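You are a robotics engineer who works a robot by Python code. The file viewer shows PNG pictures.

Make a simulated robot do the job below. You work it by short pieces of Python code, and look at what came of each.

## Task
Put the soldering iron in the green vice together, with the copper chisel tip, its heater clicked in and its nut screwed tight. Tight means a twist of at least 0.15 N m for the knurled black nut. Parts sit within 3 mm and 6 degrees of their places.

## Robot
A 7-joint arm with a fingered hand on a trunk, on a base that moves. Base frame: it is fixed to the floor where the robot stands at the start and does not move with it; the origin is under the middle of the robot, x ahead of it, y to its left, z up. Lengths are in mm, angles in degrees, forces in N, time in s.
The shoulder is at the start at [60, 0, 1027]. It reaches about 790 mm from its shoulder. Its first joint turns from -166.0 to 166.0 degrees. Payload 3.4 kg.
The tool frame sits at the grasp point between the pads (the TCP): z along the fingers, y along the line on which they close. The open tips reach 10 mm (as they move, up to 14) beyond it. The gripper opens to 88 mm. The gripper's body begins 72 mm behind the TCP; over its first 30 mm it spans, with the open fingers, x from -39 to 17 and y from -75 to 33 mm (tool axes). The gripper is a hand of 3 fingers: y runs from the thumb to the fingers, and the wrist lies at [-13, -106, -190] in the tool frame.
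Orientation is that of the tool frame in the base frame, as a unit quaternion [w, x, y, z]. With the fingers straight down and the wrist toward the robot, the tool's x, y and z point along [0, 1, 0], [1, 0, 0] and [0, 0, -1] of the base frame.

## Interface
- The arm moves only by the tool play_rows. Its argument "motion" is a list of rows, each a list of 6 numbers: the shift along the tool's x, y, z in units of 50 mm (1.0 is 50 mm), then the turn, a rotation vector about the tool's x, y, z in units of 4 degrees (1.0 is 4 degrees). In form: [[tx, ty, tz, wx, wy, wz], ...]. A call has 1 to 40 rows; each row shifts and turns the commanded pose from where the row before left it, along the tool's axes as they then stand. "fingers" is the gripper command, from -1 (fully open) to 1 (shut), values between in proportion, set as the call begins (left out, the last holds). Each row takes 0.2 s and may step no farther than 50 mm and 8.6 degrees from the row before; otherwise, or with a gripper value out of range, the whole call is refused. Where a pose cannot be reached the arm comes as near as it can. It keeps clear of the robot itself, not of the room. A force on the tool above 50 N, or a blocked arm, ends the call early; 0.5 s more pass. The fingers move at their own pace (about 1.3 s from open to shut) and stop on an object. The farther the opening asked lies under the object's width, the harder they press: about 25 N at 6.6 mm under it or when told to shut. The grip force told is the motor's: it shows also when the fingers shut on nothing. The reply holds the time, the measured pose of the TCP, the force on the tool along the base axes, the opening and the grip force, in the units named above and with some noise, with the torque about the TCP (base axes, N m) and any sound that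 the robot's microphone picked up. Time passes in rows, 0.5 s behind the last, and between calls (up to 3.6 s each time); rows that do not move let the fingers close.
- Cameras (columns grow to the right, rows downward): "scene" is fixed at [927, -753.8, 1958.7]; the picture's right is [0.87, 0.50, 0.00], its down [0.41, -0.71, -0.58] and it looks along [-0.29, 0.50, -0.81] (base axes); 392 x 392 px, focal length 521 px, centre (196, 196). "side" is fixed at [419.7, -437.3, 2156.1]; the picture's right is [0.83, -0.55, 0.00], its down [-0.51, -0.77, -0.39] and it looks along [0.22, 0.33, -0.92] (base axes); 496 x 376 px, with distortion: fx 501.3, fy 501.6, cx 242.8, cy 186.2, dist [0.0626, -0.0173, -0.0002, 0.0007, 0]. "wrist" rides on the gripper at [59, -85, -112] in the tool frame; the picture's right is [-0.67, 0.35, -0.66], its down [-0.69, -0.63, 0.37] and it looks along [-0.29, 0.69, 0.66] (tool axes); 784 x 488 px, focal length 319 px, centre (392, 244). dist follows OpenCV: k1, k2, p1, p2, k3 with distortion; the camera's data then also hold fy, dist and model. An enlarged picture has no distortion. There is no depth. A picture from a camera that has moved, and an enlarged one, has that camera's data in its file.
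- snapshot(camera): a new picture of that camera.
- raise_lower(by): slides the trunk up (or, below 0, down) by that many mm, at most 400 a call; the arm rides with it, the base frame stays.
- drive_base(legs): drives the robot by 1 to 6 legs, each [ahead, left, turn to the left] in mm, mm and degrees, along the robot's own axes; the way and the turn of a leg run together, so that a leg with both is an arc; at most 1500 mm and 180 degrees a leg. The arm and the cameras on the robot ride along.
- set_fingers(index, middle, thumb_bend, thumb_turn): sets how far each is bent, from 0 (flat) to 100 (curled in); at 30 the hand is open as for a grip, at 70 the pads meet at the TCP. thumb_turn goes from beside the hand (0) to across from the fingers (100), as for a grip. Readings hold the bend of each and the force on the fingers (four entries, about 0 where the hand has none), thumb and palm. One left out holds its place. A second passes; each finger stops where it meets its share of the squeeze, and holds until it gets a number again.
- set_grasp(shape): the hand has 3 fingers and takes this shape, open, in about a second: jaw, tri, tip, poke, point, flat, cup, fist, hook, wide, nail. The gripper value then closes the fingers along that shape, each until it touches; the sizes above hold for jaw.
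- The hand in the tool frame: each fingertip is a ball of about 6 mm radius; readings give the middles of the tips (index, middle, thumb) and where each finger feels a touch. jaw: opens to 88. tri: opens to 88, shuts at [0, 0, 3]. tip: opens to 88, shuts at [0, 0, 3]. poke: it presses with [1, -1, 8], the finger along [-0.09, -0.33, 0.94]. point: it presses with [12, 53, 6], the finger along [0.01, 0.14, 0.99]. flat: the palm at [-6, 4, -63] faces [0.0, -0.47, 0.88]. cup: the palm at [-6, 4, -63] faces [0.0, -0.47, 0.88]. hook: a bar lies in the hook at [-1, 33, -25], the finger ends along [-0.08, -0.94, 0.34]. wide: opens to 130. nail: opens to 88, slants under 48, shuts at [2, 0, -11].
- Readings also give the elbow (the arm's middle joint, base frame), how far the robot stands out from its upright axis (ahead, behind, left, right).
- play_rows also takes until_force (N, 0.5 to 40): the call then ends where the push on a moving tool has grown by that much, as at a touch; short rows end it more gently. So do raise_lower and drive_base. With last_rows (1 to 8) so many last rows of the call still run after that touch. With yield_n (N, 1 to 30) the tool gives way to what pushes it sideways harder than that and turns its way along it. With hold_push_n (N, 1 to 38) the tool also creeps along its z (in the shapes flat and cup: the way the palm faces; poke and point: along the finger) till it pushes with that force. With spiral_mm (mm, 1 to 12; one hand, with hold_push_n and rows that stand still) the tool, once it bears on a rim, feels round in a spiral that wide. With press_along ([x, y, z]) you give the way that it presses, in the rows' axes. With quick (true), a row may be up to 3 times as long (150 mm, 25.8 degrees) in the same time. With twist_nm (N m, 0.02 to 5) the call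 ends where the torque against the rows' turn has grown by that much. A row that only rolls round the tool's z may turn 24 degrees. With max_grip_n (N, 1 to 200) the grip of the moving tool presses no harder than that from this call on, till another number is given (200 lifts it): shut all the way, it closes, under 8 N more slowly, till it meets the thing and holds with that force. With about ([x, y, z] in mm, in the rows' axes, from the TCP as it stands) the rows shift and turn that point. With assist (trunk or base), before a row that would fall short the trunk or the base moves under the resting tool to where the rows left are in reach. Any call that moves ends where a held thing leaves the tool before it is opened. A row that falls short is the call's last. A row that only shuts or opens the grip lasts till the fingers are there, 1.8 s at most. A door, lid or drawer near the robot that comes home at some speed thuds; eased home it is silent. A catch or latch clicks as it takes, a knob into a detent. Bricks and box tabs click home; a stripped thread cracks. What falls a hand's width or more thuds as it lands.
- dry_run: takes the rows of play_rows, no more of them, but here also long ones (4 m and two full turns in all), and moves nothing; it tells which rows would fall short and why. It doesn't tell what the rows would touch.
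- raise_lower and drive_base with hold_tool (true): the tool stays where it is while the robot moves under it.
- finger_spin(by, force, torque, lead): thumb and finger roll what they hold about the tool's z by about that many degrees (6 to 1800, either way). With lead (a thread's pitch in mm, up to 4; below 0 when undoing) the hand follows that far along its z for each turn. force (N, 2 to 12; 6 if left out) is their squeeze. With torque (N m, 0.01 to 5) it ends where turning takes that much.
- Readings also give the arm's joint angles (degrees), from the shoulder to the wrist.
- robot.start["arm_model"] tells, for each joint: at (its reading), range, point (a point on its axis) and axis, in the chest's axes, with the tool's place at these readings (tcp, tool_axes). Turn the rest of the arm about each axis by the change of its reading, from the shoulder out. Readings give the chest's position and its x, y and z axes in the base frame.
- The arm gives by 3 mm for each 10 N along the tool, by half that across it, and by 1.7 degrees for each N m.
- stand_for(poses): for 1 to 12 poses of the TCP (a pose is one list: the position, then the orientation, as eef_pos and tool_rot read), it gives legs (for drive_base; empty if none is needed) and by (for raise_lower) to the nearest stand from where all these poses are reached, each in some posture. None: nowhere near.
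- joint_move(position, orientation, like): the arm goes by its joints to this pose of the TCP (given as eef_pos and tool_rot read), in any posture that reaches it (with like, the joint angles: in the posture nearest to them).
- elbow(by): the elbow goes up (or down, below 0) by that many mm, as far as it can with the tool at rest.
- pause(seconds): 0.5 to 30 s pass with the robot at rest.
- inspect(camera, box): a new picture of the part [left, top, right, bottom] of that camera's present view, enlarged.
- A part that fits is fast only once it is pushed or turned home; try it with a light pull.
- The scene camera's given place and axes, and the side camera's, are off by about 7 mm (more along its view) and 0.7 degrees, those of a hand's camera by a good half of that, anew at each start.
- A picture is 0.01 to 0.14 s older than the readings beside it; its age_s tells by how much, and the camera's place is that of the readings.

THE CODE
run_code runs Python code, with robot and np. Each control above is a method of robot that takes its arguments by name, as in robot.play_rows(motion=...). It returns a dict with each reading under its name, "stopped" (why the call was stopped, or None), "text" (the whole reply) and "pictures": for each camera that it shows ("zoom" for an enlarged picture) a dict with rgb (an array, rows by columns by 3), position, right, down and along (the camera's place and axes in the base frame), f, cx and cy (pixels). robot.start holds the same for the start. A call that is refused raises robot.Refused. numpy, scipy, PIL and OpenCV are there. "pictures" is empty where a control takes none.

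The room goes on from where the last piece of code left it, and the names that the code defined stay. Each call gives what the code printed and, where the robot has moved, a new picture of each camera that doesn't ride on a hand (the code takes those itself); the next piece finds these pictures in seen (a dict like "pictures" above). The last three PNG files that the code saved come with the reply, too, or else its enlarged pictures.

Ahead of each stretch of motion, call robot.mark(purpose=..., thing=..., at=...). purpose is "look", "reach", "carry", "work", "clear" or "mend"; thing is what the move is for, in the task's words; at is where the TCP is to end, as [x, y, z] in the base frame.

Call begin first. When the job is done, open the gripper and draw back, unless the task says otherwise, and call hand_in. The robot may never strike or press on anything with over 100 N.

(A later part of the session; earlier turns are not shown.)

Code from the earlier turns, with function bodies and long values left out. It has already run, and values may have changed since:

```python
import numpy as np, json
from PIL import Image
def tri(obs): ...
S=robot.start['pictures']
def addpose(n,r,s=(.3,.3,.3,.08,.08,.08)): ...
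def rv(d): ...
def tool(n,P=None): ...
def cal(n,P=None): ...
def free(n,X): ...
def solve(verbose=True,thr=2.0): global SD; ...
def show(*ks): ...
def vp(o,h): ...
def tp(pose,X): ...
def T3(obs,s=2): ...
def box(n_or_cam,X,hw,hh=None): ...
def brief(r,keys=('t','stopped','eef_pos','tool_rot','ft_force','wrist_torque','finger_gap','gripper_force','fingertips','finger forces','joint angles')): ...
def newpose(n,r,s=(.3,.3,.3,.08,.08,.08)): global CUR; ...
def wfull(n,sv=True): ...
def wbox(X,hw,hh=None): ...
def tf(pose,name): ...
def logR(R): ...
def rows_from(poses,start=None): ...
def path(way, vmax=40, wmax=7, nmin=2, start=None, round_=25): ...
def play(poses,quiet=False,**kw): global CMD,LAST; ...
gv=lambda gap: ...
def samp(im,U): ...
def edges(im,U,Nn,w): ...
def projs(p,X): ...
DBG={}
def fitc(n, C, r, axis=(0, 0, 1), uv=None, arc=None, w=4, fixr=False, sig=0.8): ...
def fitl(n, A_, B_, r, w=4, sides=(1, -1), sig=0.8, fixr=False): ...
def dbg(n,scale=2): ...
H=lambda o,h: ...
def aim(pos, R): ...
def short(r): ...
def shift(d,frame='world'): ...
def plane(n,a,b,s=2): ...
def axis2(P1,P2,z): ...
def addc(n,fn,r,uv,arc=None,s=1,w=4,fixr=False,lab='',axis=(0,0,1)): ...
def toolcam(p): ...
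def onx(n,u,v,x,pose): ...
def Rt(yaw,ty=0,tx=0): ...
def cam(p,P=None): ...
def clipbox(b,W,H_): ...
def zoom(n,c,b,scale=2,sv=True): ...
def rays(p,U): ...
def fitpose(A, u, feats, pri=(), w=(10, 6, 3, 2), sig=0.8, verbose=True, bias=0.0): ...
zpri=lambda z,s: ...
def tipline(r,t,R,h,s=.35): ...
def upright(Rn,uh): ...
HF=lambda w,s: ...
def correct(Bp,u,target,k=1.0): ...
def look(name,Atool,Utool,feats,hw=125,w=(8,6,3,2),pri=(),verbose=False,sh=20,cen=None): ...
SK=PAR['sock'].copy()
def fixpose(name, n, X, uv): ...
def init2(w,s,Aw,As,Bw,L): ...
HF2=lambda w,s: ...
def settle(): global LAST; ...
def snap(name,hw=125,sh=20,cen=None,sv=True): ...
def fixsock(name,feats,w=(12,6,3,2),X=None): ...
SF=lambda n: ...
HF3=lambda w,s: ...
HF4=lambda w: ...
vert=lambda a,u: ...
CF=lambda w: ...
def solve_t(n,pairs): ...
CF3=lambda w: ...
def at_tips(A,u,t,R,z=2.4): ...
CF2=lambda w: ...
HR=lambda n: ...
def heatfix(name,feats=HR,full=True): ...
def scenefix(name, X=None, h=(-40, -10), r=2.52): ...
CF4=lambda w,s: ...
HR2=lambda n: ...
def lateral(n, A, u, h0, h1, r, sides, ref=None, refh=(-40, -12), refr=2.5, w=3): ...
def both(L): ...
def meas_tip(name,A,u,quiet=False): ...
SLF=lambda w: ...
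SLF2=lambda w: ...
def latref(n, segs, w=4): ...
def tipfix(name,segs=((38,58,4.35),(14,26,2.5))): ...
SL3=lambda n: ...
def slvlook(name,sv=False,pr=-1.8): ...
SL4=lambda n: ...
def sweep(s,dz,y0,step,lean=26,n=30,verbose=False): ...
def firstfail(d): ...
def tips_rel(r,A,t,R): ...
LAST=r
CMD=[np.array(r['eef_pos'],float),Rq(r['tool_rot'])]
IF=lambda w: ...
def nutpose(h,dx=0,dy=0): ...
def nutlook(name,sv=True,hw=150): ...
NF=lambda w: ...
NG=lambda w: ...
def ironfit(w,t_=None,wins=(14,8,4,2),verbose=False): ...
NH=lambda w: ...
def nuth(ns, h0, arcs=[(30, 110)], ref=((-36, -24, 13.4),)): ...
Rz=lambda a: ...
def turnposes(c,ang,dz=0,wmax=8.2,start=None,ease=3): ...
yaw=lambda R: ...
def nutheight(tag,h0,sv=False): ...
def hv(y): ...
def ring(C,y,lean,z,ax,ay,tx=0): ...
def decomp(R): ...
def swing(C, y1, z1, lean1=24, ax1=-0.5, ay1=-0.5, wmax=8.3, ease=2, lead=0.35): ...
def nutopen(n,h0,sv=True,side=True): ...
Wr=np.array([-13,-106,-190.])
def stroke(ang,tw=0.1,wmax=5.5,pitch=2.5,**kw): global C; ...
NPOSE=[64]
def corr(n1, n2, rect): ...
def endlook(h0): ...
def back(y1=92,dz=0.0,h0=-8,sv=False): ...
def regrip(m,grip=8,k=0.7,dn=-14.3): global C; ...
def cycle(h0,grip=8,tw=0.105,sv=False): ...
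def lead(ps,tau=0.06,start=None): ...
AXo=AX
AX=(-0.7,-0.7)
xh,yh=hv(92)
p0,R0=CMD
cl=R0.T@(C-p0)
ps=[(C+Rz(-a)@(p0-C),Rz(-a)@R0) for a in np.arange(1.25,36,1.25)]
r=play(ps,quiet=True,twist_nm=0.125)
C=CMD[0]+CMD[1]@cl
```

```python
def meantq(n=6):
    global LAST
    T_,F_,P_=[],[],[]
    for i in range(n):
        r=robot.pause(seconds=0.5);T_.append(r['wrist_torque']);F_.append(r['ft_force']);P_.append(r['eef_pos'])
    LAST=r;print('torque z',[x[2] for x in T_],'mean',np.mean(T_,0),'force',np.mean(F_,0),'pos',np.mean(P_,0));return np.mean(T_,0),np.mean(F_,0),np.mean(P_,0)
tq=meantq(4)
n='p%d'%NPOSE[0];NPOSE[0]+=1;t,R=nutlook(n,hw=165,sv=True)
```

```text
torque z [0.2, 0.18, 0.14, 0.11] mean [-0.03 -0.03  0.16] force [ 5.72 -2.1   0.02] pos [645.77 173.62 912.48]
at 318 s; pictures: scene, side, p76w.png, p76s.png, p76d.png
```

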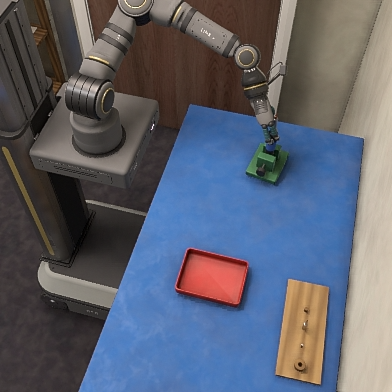

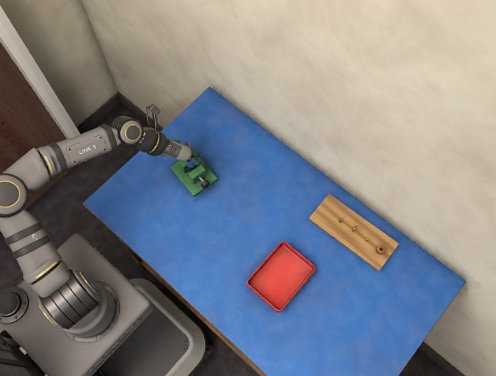

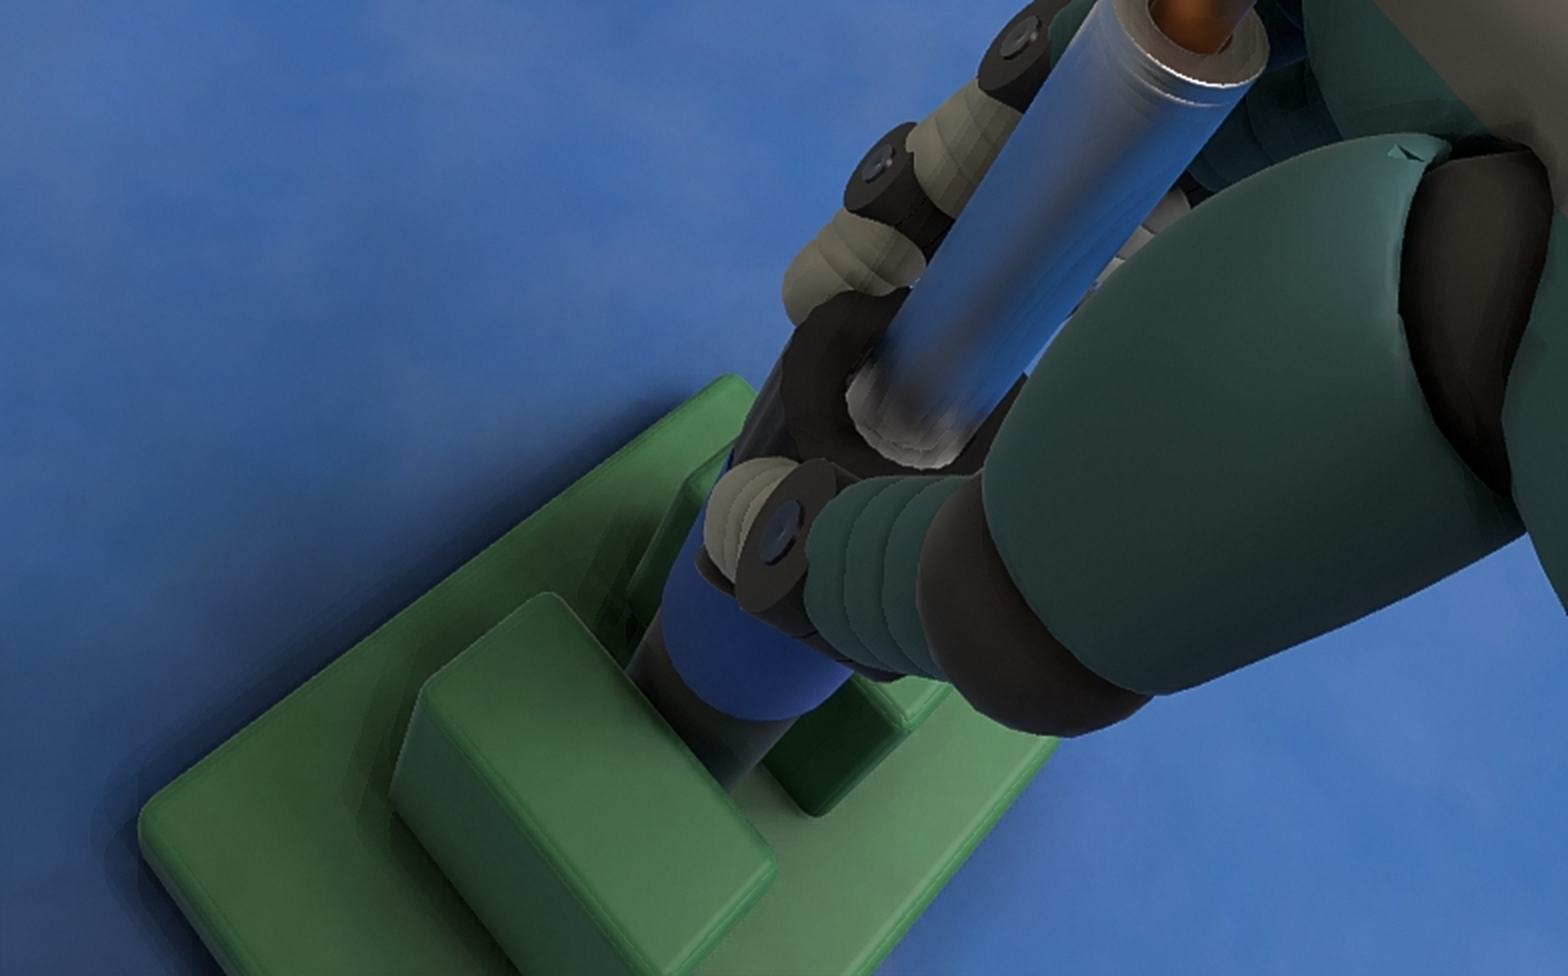

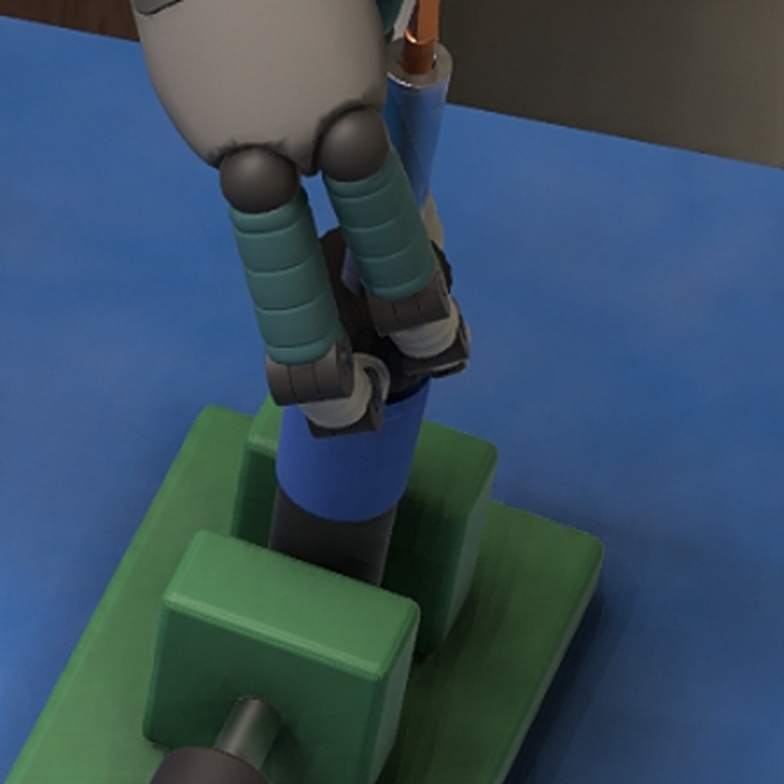

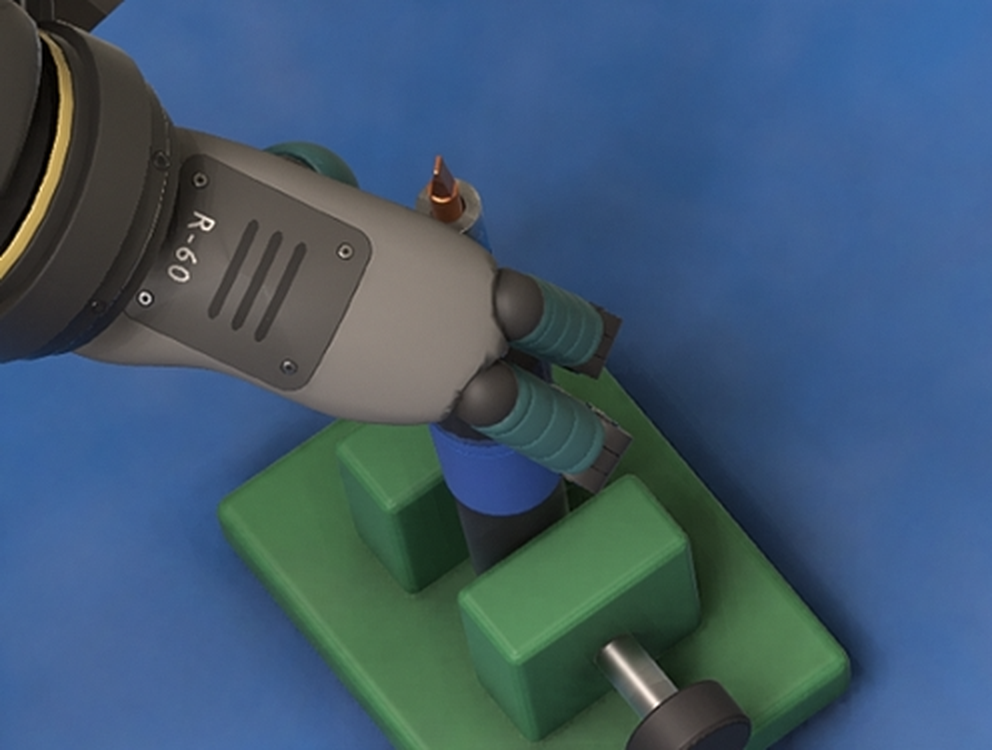

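```python
xh,yh=hv(yaw(CMD[1]));p1=CMD[0]-xh*5.0+yh*0.0+[0,0,0.3]
robot.mark(purpose='reach',thing='knurled black nut',at=[float(x) for x in p1])
r=play([CMD]+path([(p1,CMD[1])],vmax=3,nmin=3),quiet=True,fingers=gv(36));short(r)
n='p%d'%NPOSE[0];NPOSE[0]+=1;t,R=nutlook(n,hw=165,sv=False);m=nutopen(n,-13,sv=True,side=False)
```

```text
err to aim [-1.21  0.4  -0.3 ] [-0.09 -0.11 -0.05]
t=321.4; eef_pos=[640.0, 171.8, 912.4]; ft_force=[-0.2, 0.6, -0.7]; wrist_torque=[0.01, 0.0, 0.0]; finger_gap=36.3; gripper_force=0.1; fingertips=[[4.9, 24.2, 3.7], [-10.5, 24.5, 2.3], [-0.9, -24.8, 2.0]]; finger forces=[0.0, 0.0, 0.0, 0.0, 0.0, 0.0]; bend=[54.0, 54.0, 51.0, 100.0] | stopped: None
nut rel TCP: side 0.31 along 0.46 down -13.51 | tilt [ 0.08 -3.1 ] | bottom h by sleeve top -13.63
at 321 s; pictures: scene, side, p77v_f.png
```

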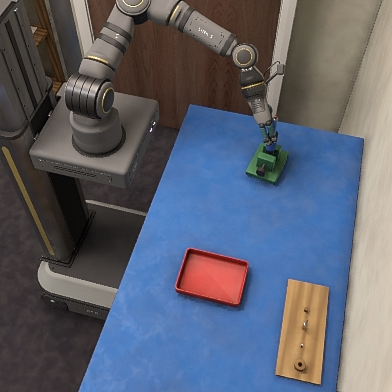

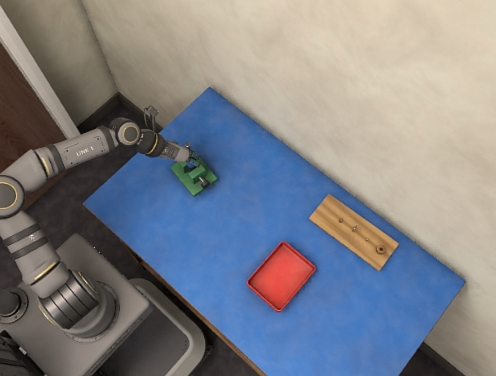

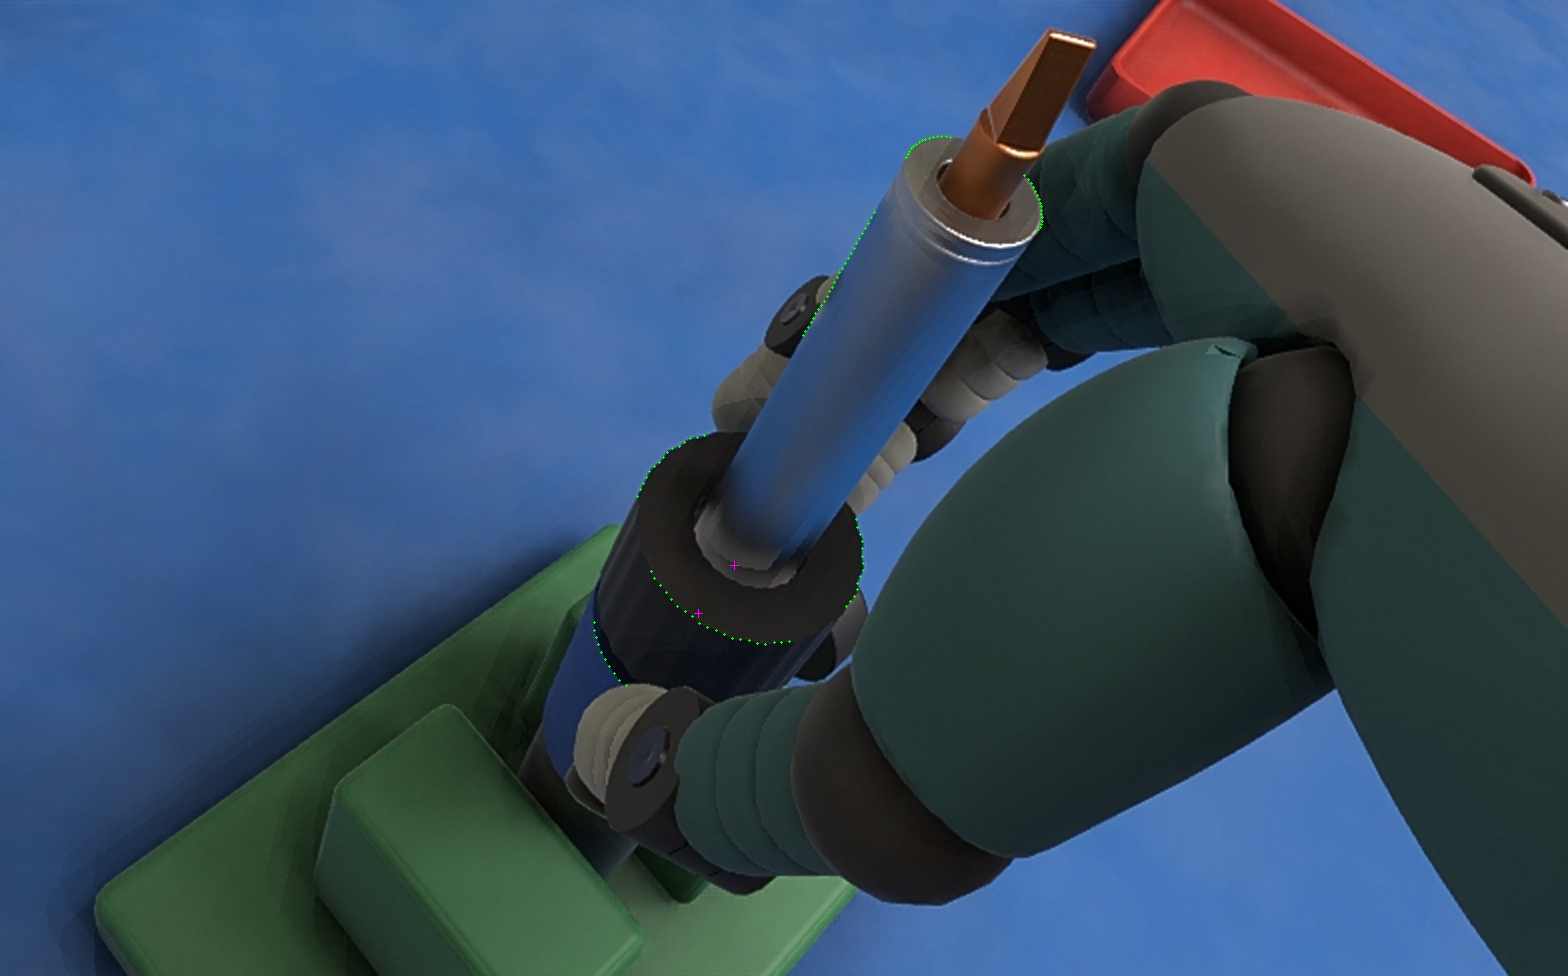

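```python
xh,yh=hv(yaw(CMD[1]));p1=CMD[0]-xh*0.6+yh*0.4+[0,0,.3];C=p1+0.6*xh-0.7*yh
robot.mark(purpose='work',thing='knurled black nut',at=[float(x) for x in p1])
r=play([(p1,CMD[1])]*6,quiet=True,fingers=1,max_grip_n=24);short(r)
if np.linalg.norm(r['ft_force'][:2])<6:
    p0,R0=CMD;cl=R0.T@(C-p0)
    ps=[(C+Rz(-a)@(p0-C-xh*min(1.5,a/12)),Rz(-a)@R0) for a in np.arange(1.5,40,1.5)]
    r=play(ps,quiet=True,twist_nm=0.24);short(r);C=CMD[0]+CMD[1]@cl;print(yaw(CMD[1]))
    n='p%d'%NPOSE[0];NPOSE[0]+=1;t,R=nutlook(n,hw=165,sv=True)
```

```text
err to aim [ 1.15 -0.28 -0.2 ] [-0.15 -0.13 -0.3 ]
t=323.6; eef_pos=[642.0, 170.5, 912.8]; ft_force=[0.6, 0.3, 0.4]; wrist_torque=[-0.03, -0.02, 0.01]; finger_gap=21.0; gripper_force=16.7; fingertips=[[4.8, 16.0, 2.8], [-9.0, 15.7, 3.0], [1.2, -16.9, 2.5]]; finger forces=[9.7, 6.7, 0.0, 0.1, 14.9, 0.1]; bend=[61.0, 61.0, 60.0, 100.0] | stopped: None
   > mean force: [0.65, 0.49, -0.03]
   > touch: [[4.1, 13.3, 3.0], [-8.3, 12.8, 3.0], [0.3, -12.4, 2.2]]
  err to aim [ 3.53 -0.86 -0.1 ] [-0.15 -0.34 16.24]
t=329.0; eef_pos=[642.4, 170.6, 912.9]; ft_force=[0.9, -0.6, 0.7]; wrist_torque=[-0.04, 0.02, 0.21]; finger_gap=20.5; gripper_force=23.8; fingertips=[[4.0, 16.3, 3.2], [-10.3, 16.0, 2.2], [0.6, -17.2, 1.8]]; finger forces=[15.4, 9.3, 0.1, 0.0, 19.2, 0.1]; bend=[61.0, 61.0, 60.0, 100.0] | stopped: stopped in row 17: the torque grew by the amount asked; the commanded pose is now the measured one
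   > touch: [[2.8, 13.7, 2.3], [-8.4, 12.5, 4.3], [0.5, -12.4, 2.8]]
   > stopped in row 17: the torque grew by the amount asked; the commanded pose is now the measured one
-86.68722679971226
at 329 s; pictures: scene, side, p78w.png, p78s.png, p78d.png
```

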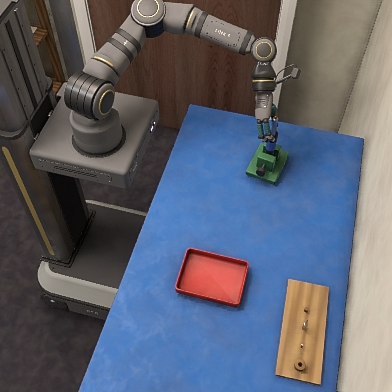

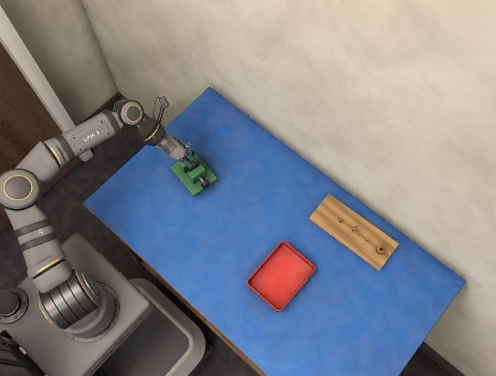

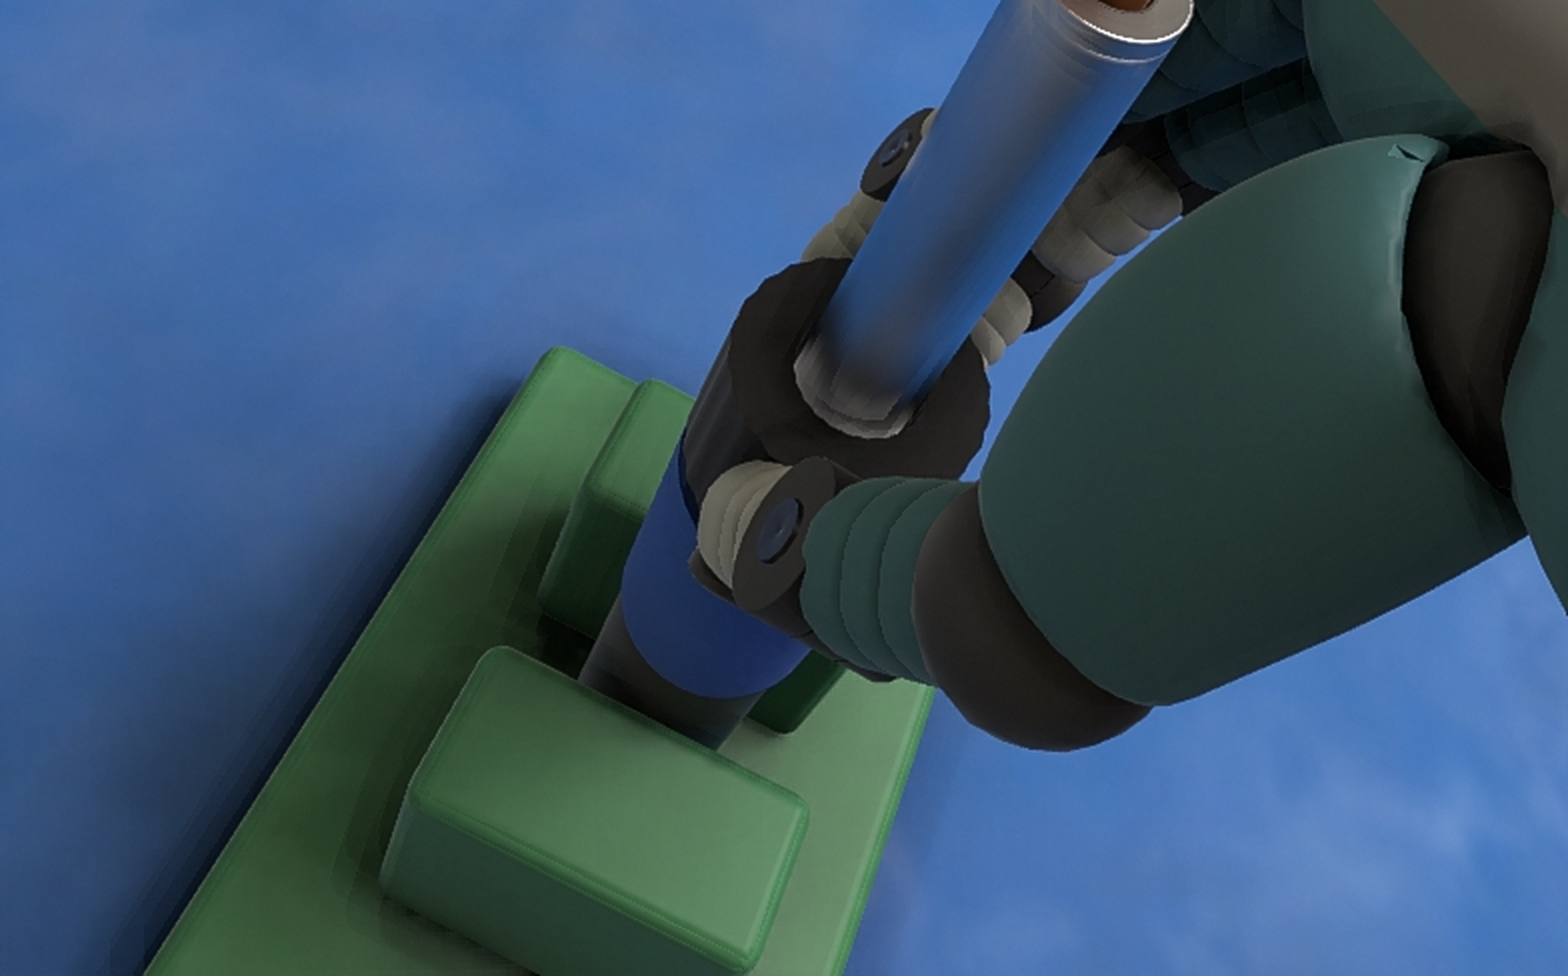

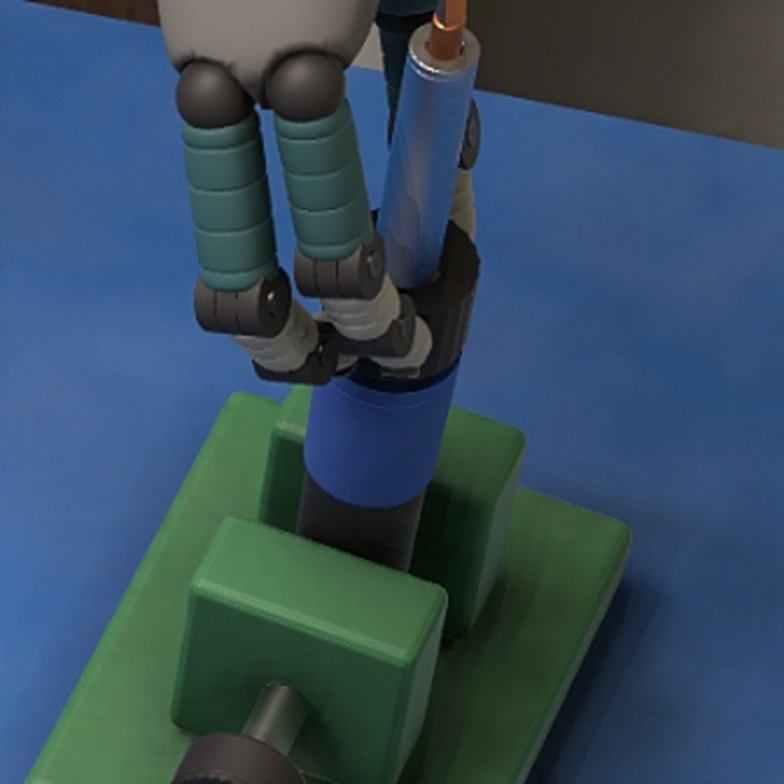

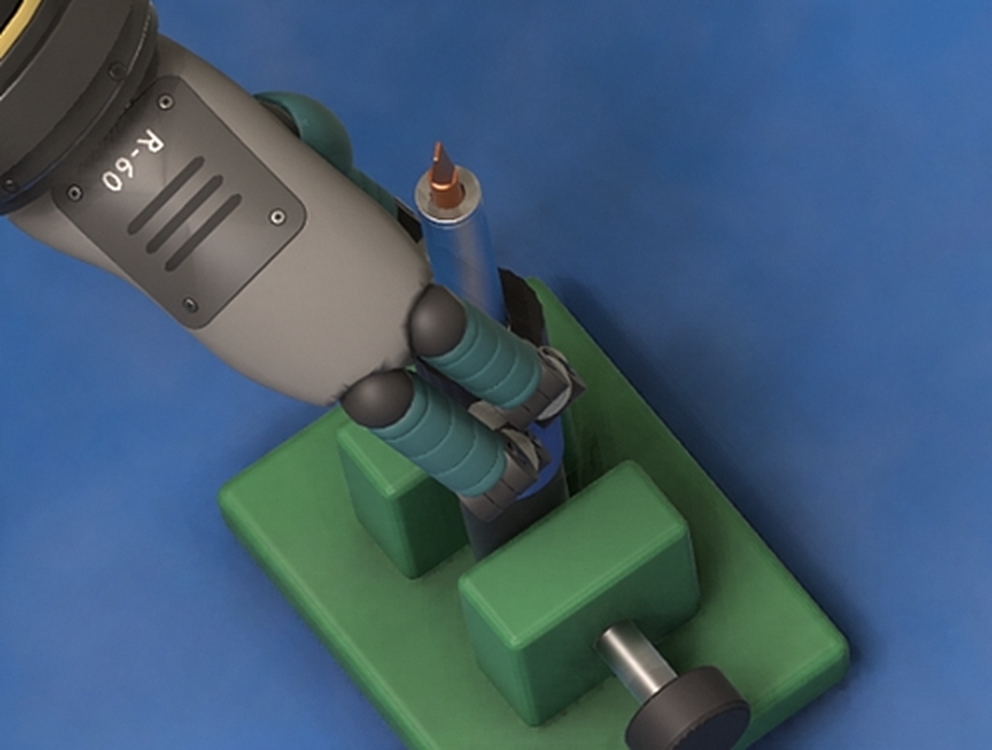

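```python
tq=meantq(4);print([l for l in LAST['text'].split('\n') if 'heard' in l])
```

```text
torque z [0.22, 0.19, 0.21, 0.21] mean [-0.07  0.01  0.21] force [ 0.5  -0.8  -0.02] pos [642.5 170.6 913. ]
[]
at 331 s; pictures: scene, side
```

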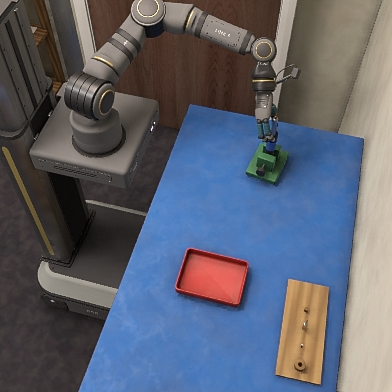

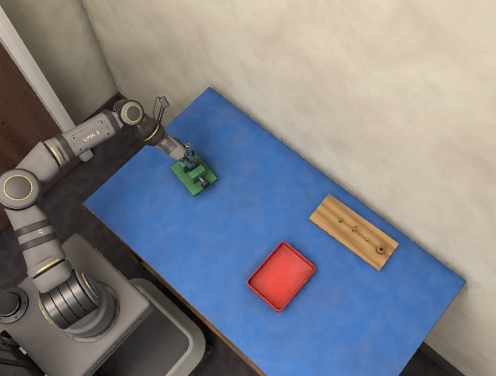

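```python
xh,yh=hv(yaw(CMD[1]));p1=CMD[0]-xh*50+[0,0,8];p2=CMD[0]-xh*125+[0,0,70]
ps=[CMD]+path([(p1,CMD[1]),(p2,CMD[1])],vmax=22,round_=18)
d=robot.dry_run(motion=rows_from(ps));print(d['text'])
if not d.get('would fall short'):
    robot.mark(purpose='clear',thing='soldering iron',at=[float(x) for x in p2])
    r=play(ps,quiet=True,fingers=-1);short(r)
    n='p%d'%NPOSE[0];NPOSE[0]+=1;newpose(n,r);wfull('wf_'+n,False)
    zoom('fins','scene',box('scene',SK+[0,0,20],26));zoom('find','side',box('side',SK+[0,0,10],30));zoom('finw','wrist',wbox(SK+[0,0,20],130))
```

```text
every row is in reach
fingertips at the last pose, as now bent (base frame): [[522.0, 148.0, 983.0], [509.0, 147.0, 977.0], [517.0, 180.0, 982.0]]
  err to aim [-2.01 -0.48  1.2 ] [ 0.16 -0.11 -0.2 ]
t=335.5; eef_pos=[515.6, 162.9, 984.1]; ft_force=[-0.5, -0.4, 0.5]; wrist_torque=[0.0, 0.01, 0.01]; finger_gap=87.7; gripper_force=0.0; fingertips=[[5.1, 48.8, 0.9], [-8.5, 48.9, 4.6], [-0.2, -49.7, 0.6]]; finger forces=[0.0, 0.1, 0.0, 0.0, 0.0, 0.0]; bend=[30.0, 30.0, 30.0, 97.0] | stopped: None
at 336 s; pictures: scene, side, fins.png, find.png, finw.png
```

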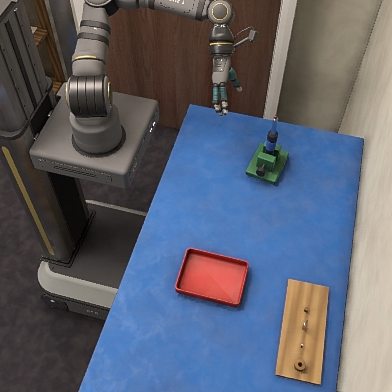

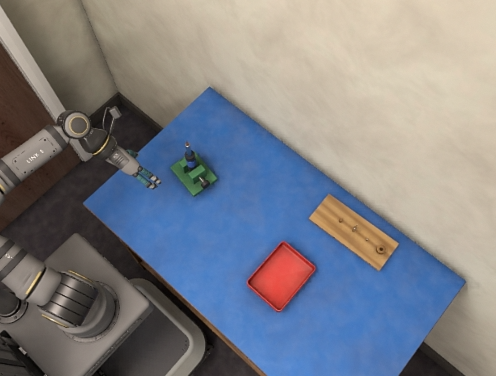

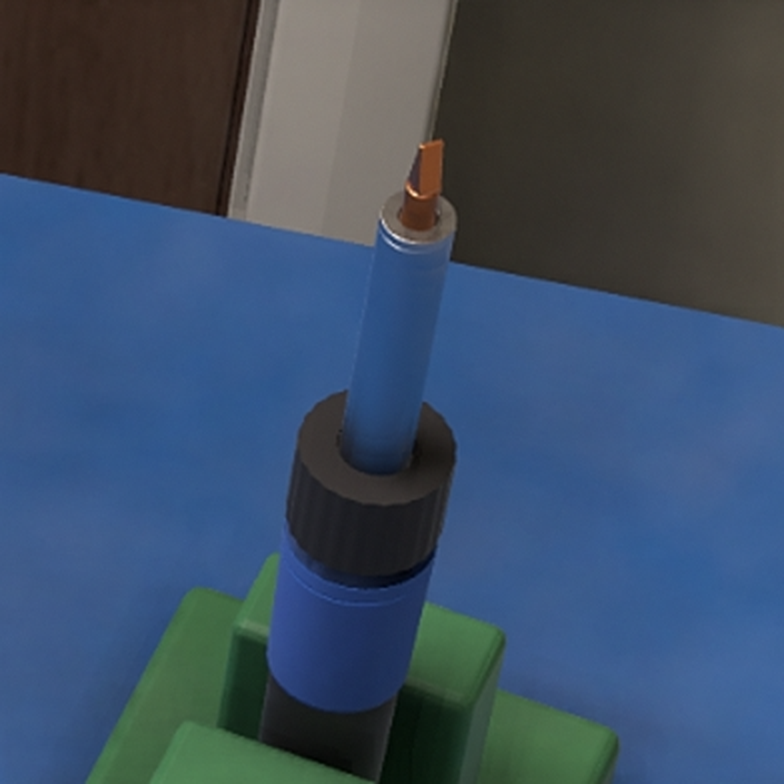

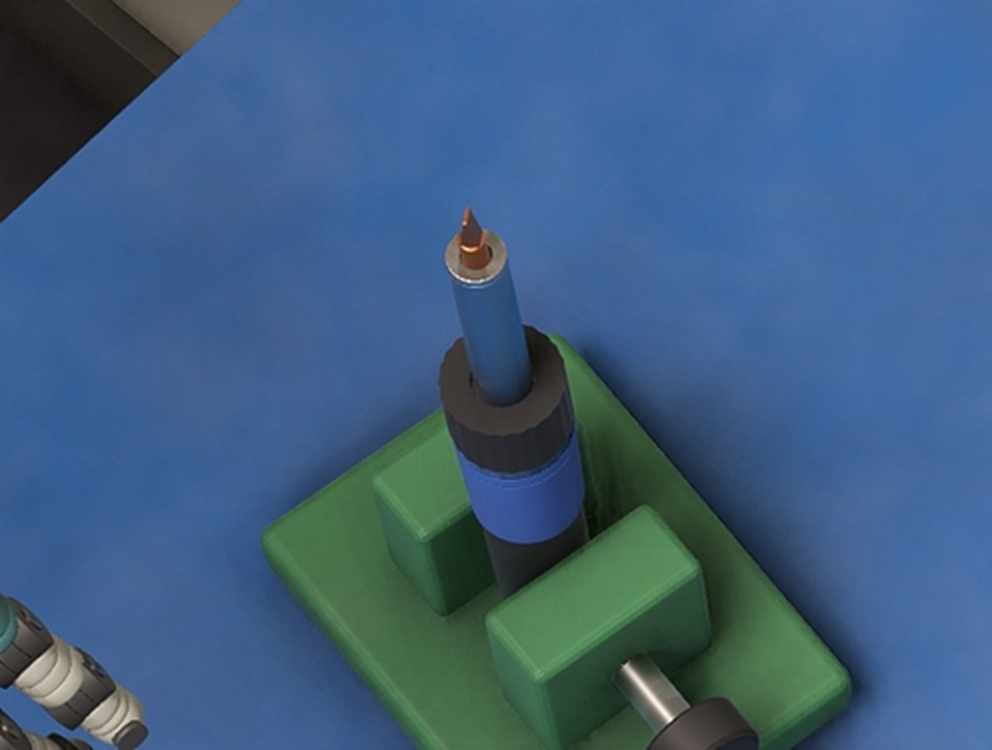

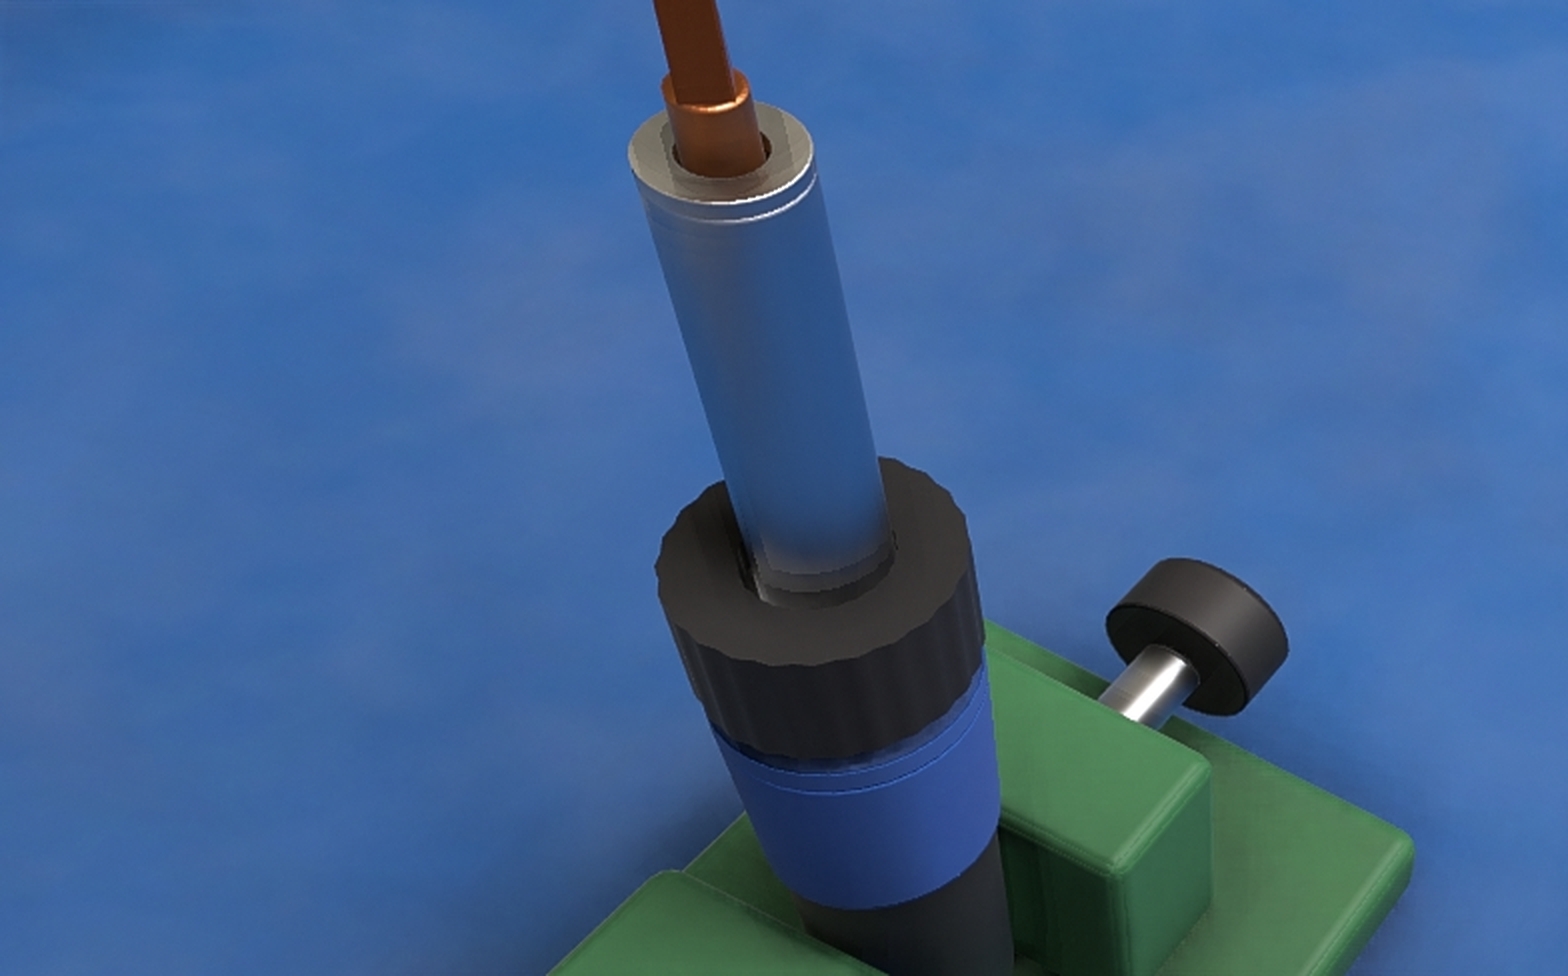

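```python
As,us=fitpose(SK,[0,0,1],[('cyl','fins',20,58,6.5,(1,-1)),('cyl','find',25,58,6.5,(1,-1)),('cir','find',65.3,6.5,[(150,230),(320,20)]),('cir','fins',65.3,6.5,[(180,230),(320,0)])],w=(8,5,3),verbose=False);print('sleeve base rel socket',As-SK,'lean deg',us[:2]*57.3)
An,un=fitpose(SK+[0,0,-13],[0,0,1],[('cir','fins',19.3,14.1,[(180,240),(310,0),(50,130)]),('cir','find',19.3,14.1,[(170,225),(295,350),(50,130)]),('cir','find',0,14.1,[(50,130)]),('cir','fins',0,14.1,[(60,140)])],w=(8,5,3),verbose=False);print('nut bottom rel socket',An-SK,'lean deg',un[:2]*57.3)
X,e=tri([(cal('fins'),432/2,143/2),(cal('find'),467/2,214/2)]);print('chisel edge rel socket',X-SK,e)
DBG.clear()
zoom('finb','scene',box('scene',H('steel2',0)+[-60,0,0],75))
Image.fromarray(np.hstack([np.asarray(S['scene']['rgb']),np.asarray(seen['scene']['rgb'])]).astype(np.uint8)).resize((1568,784),Image.LANCZOS).save('cmp.png')
```

```text
sleeve base rel socket [-0.11 -0.52 -0.14] lean deg [0.07 0.02]
nut bottom rel socket [ -0.07   0.04 -12.59] lean deg [-0.4  -0.01]
chisel edge rel socket [-0.1  -0.58 83.33] [0.1, 0.1]
at 336 s; pictures: finb.png, cmp.png
```

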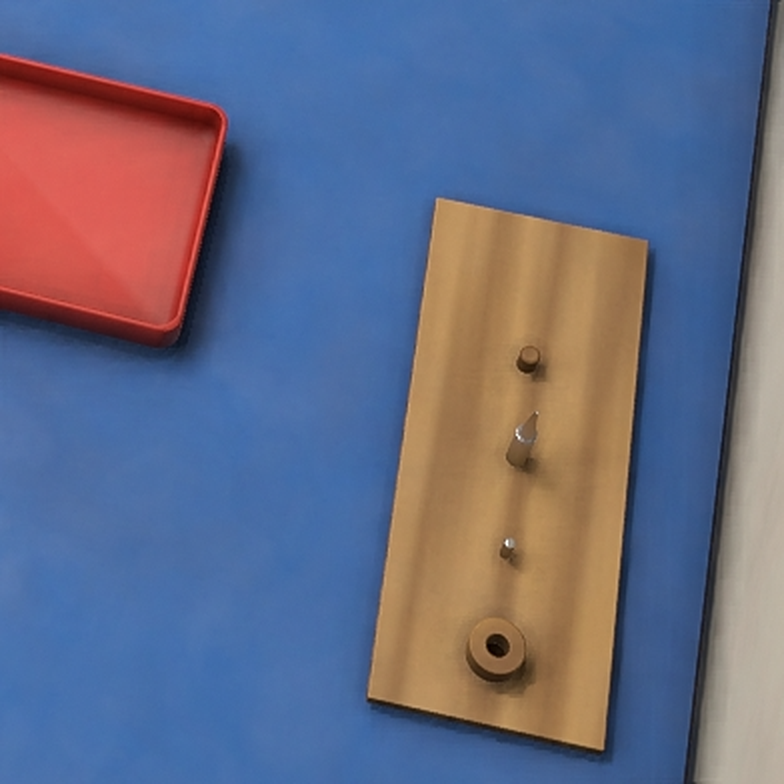

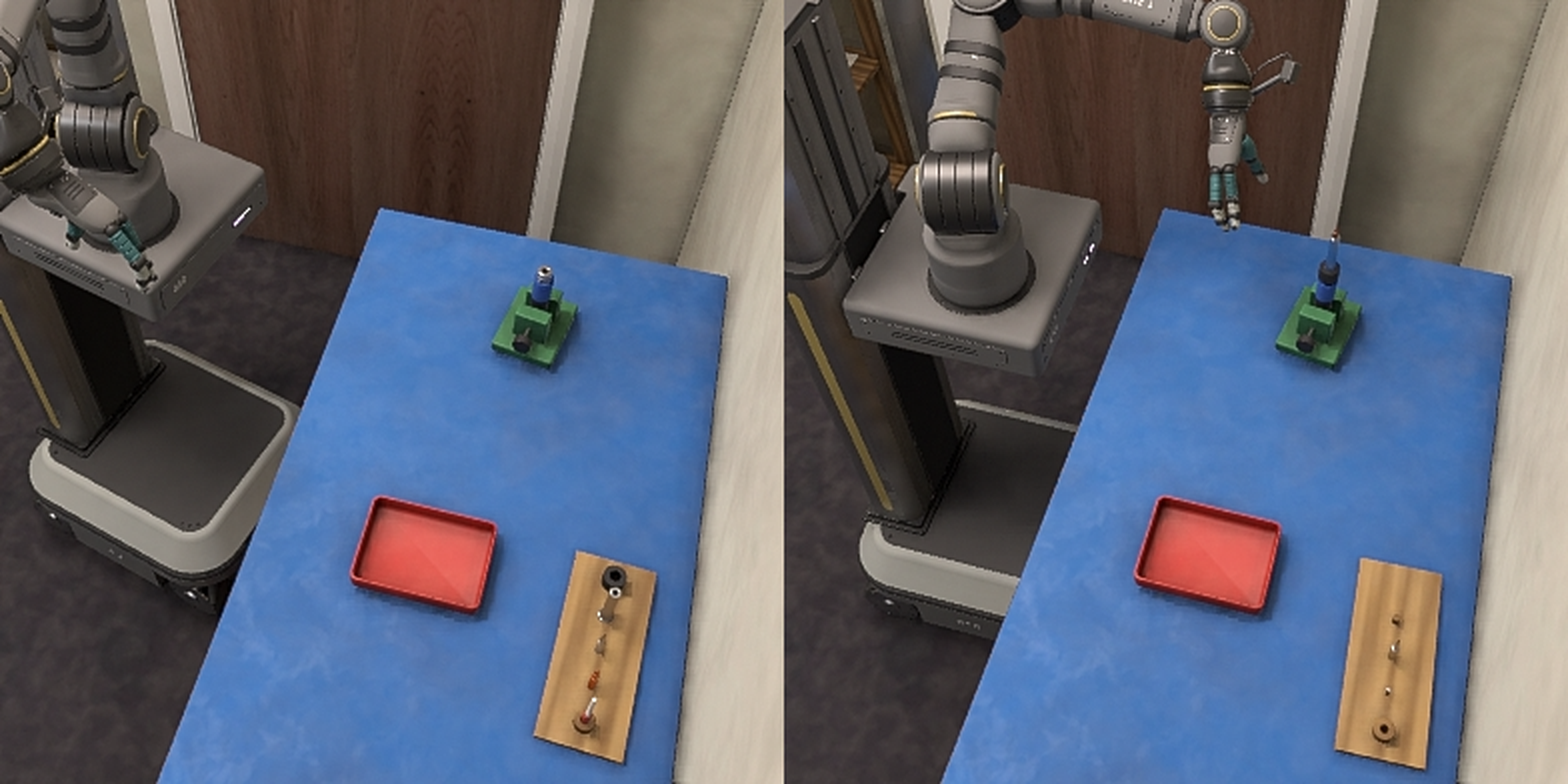

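Request:
hand_in()

```text
Handed in.
```

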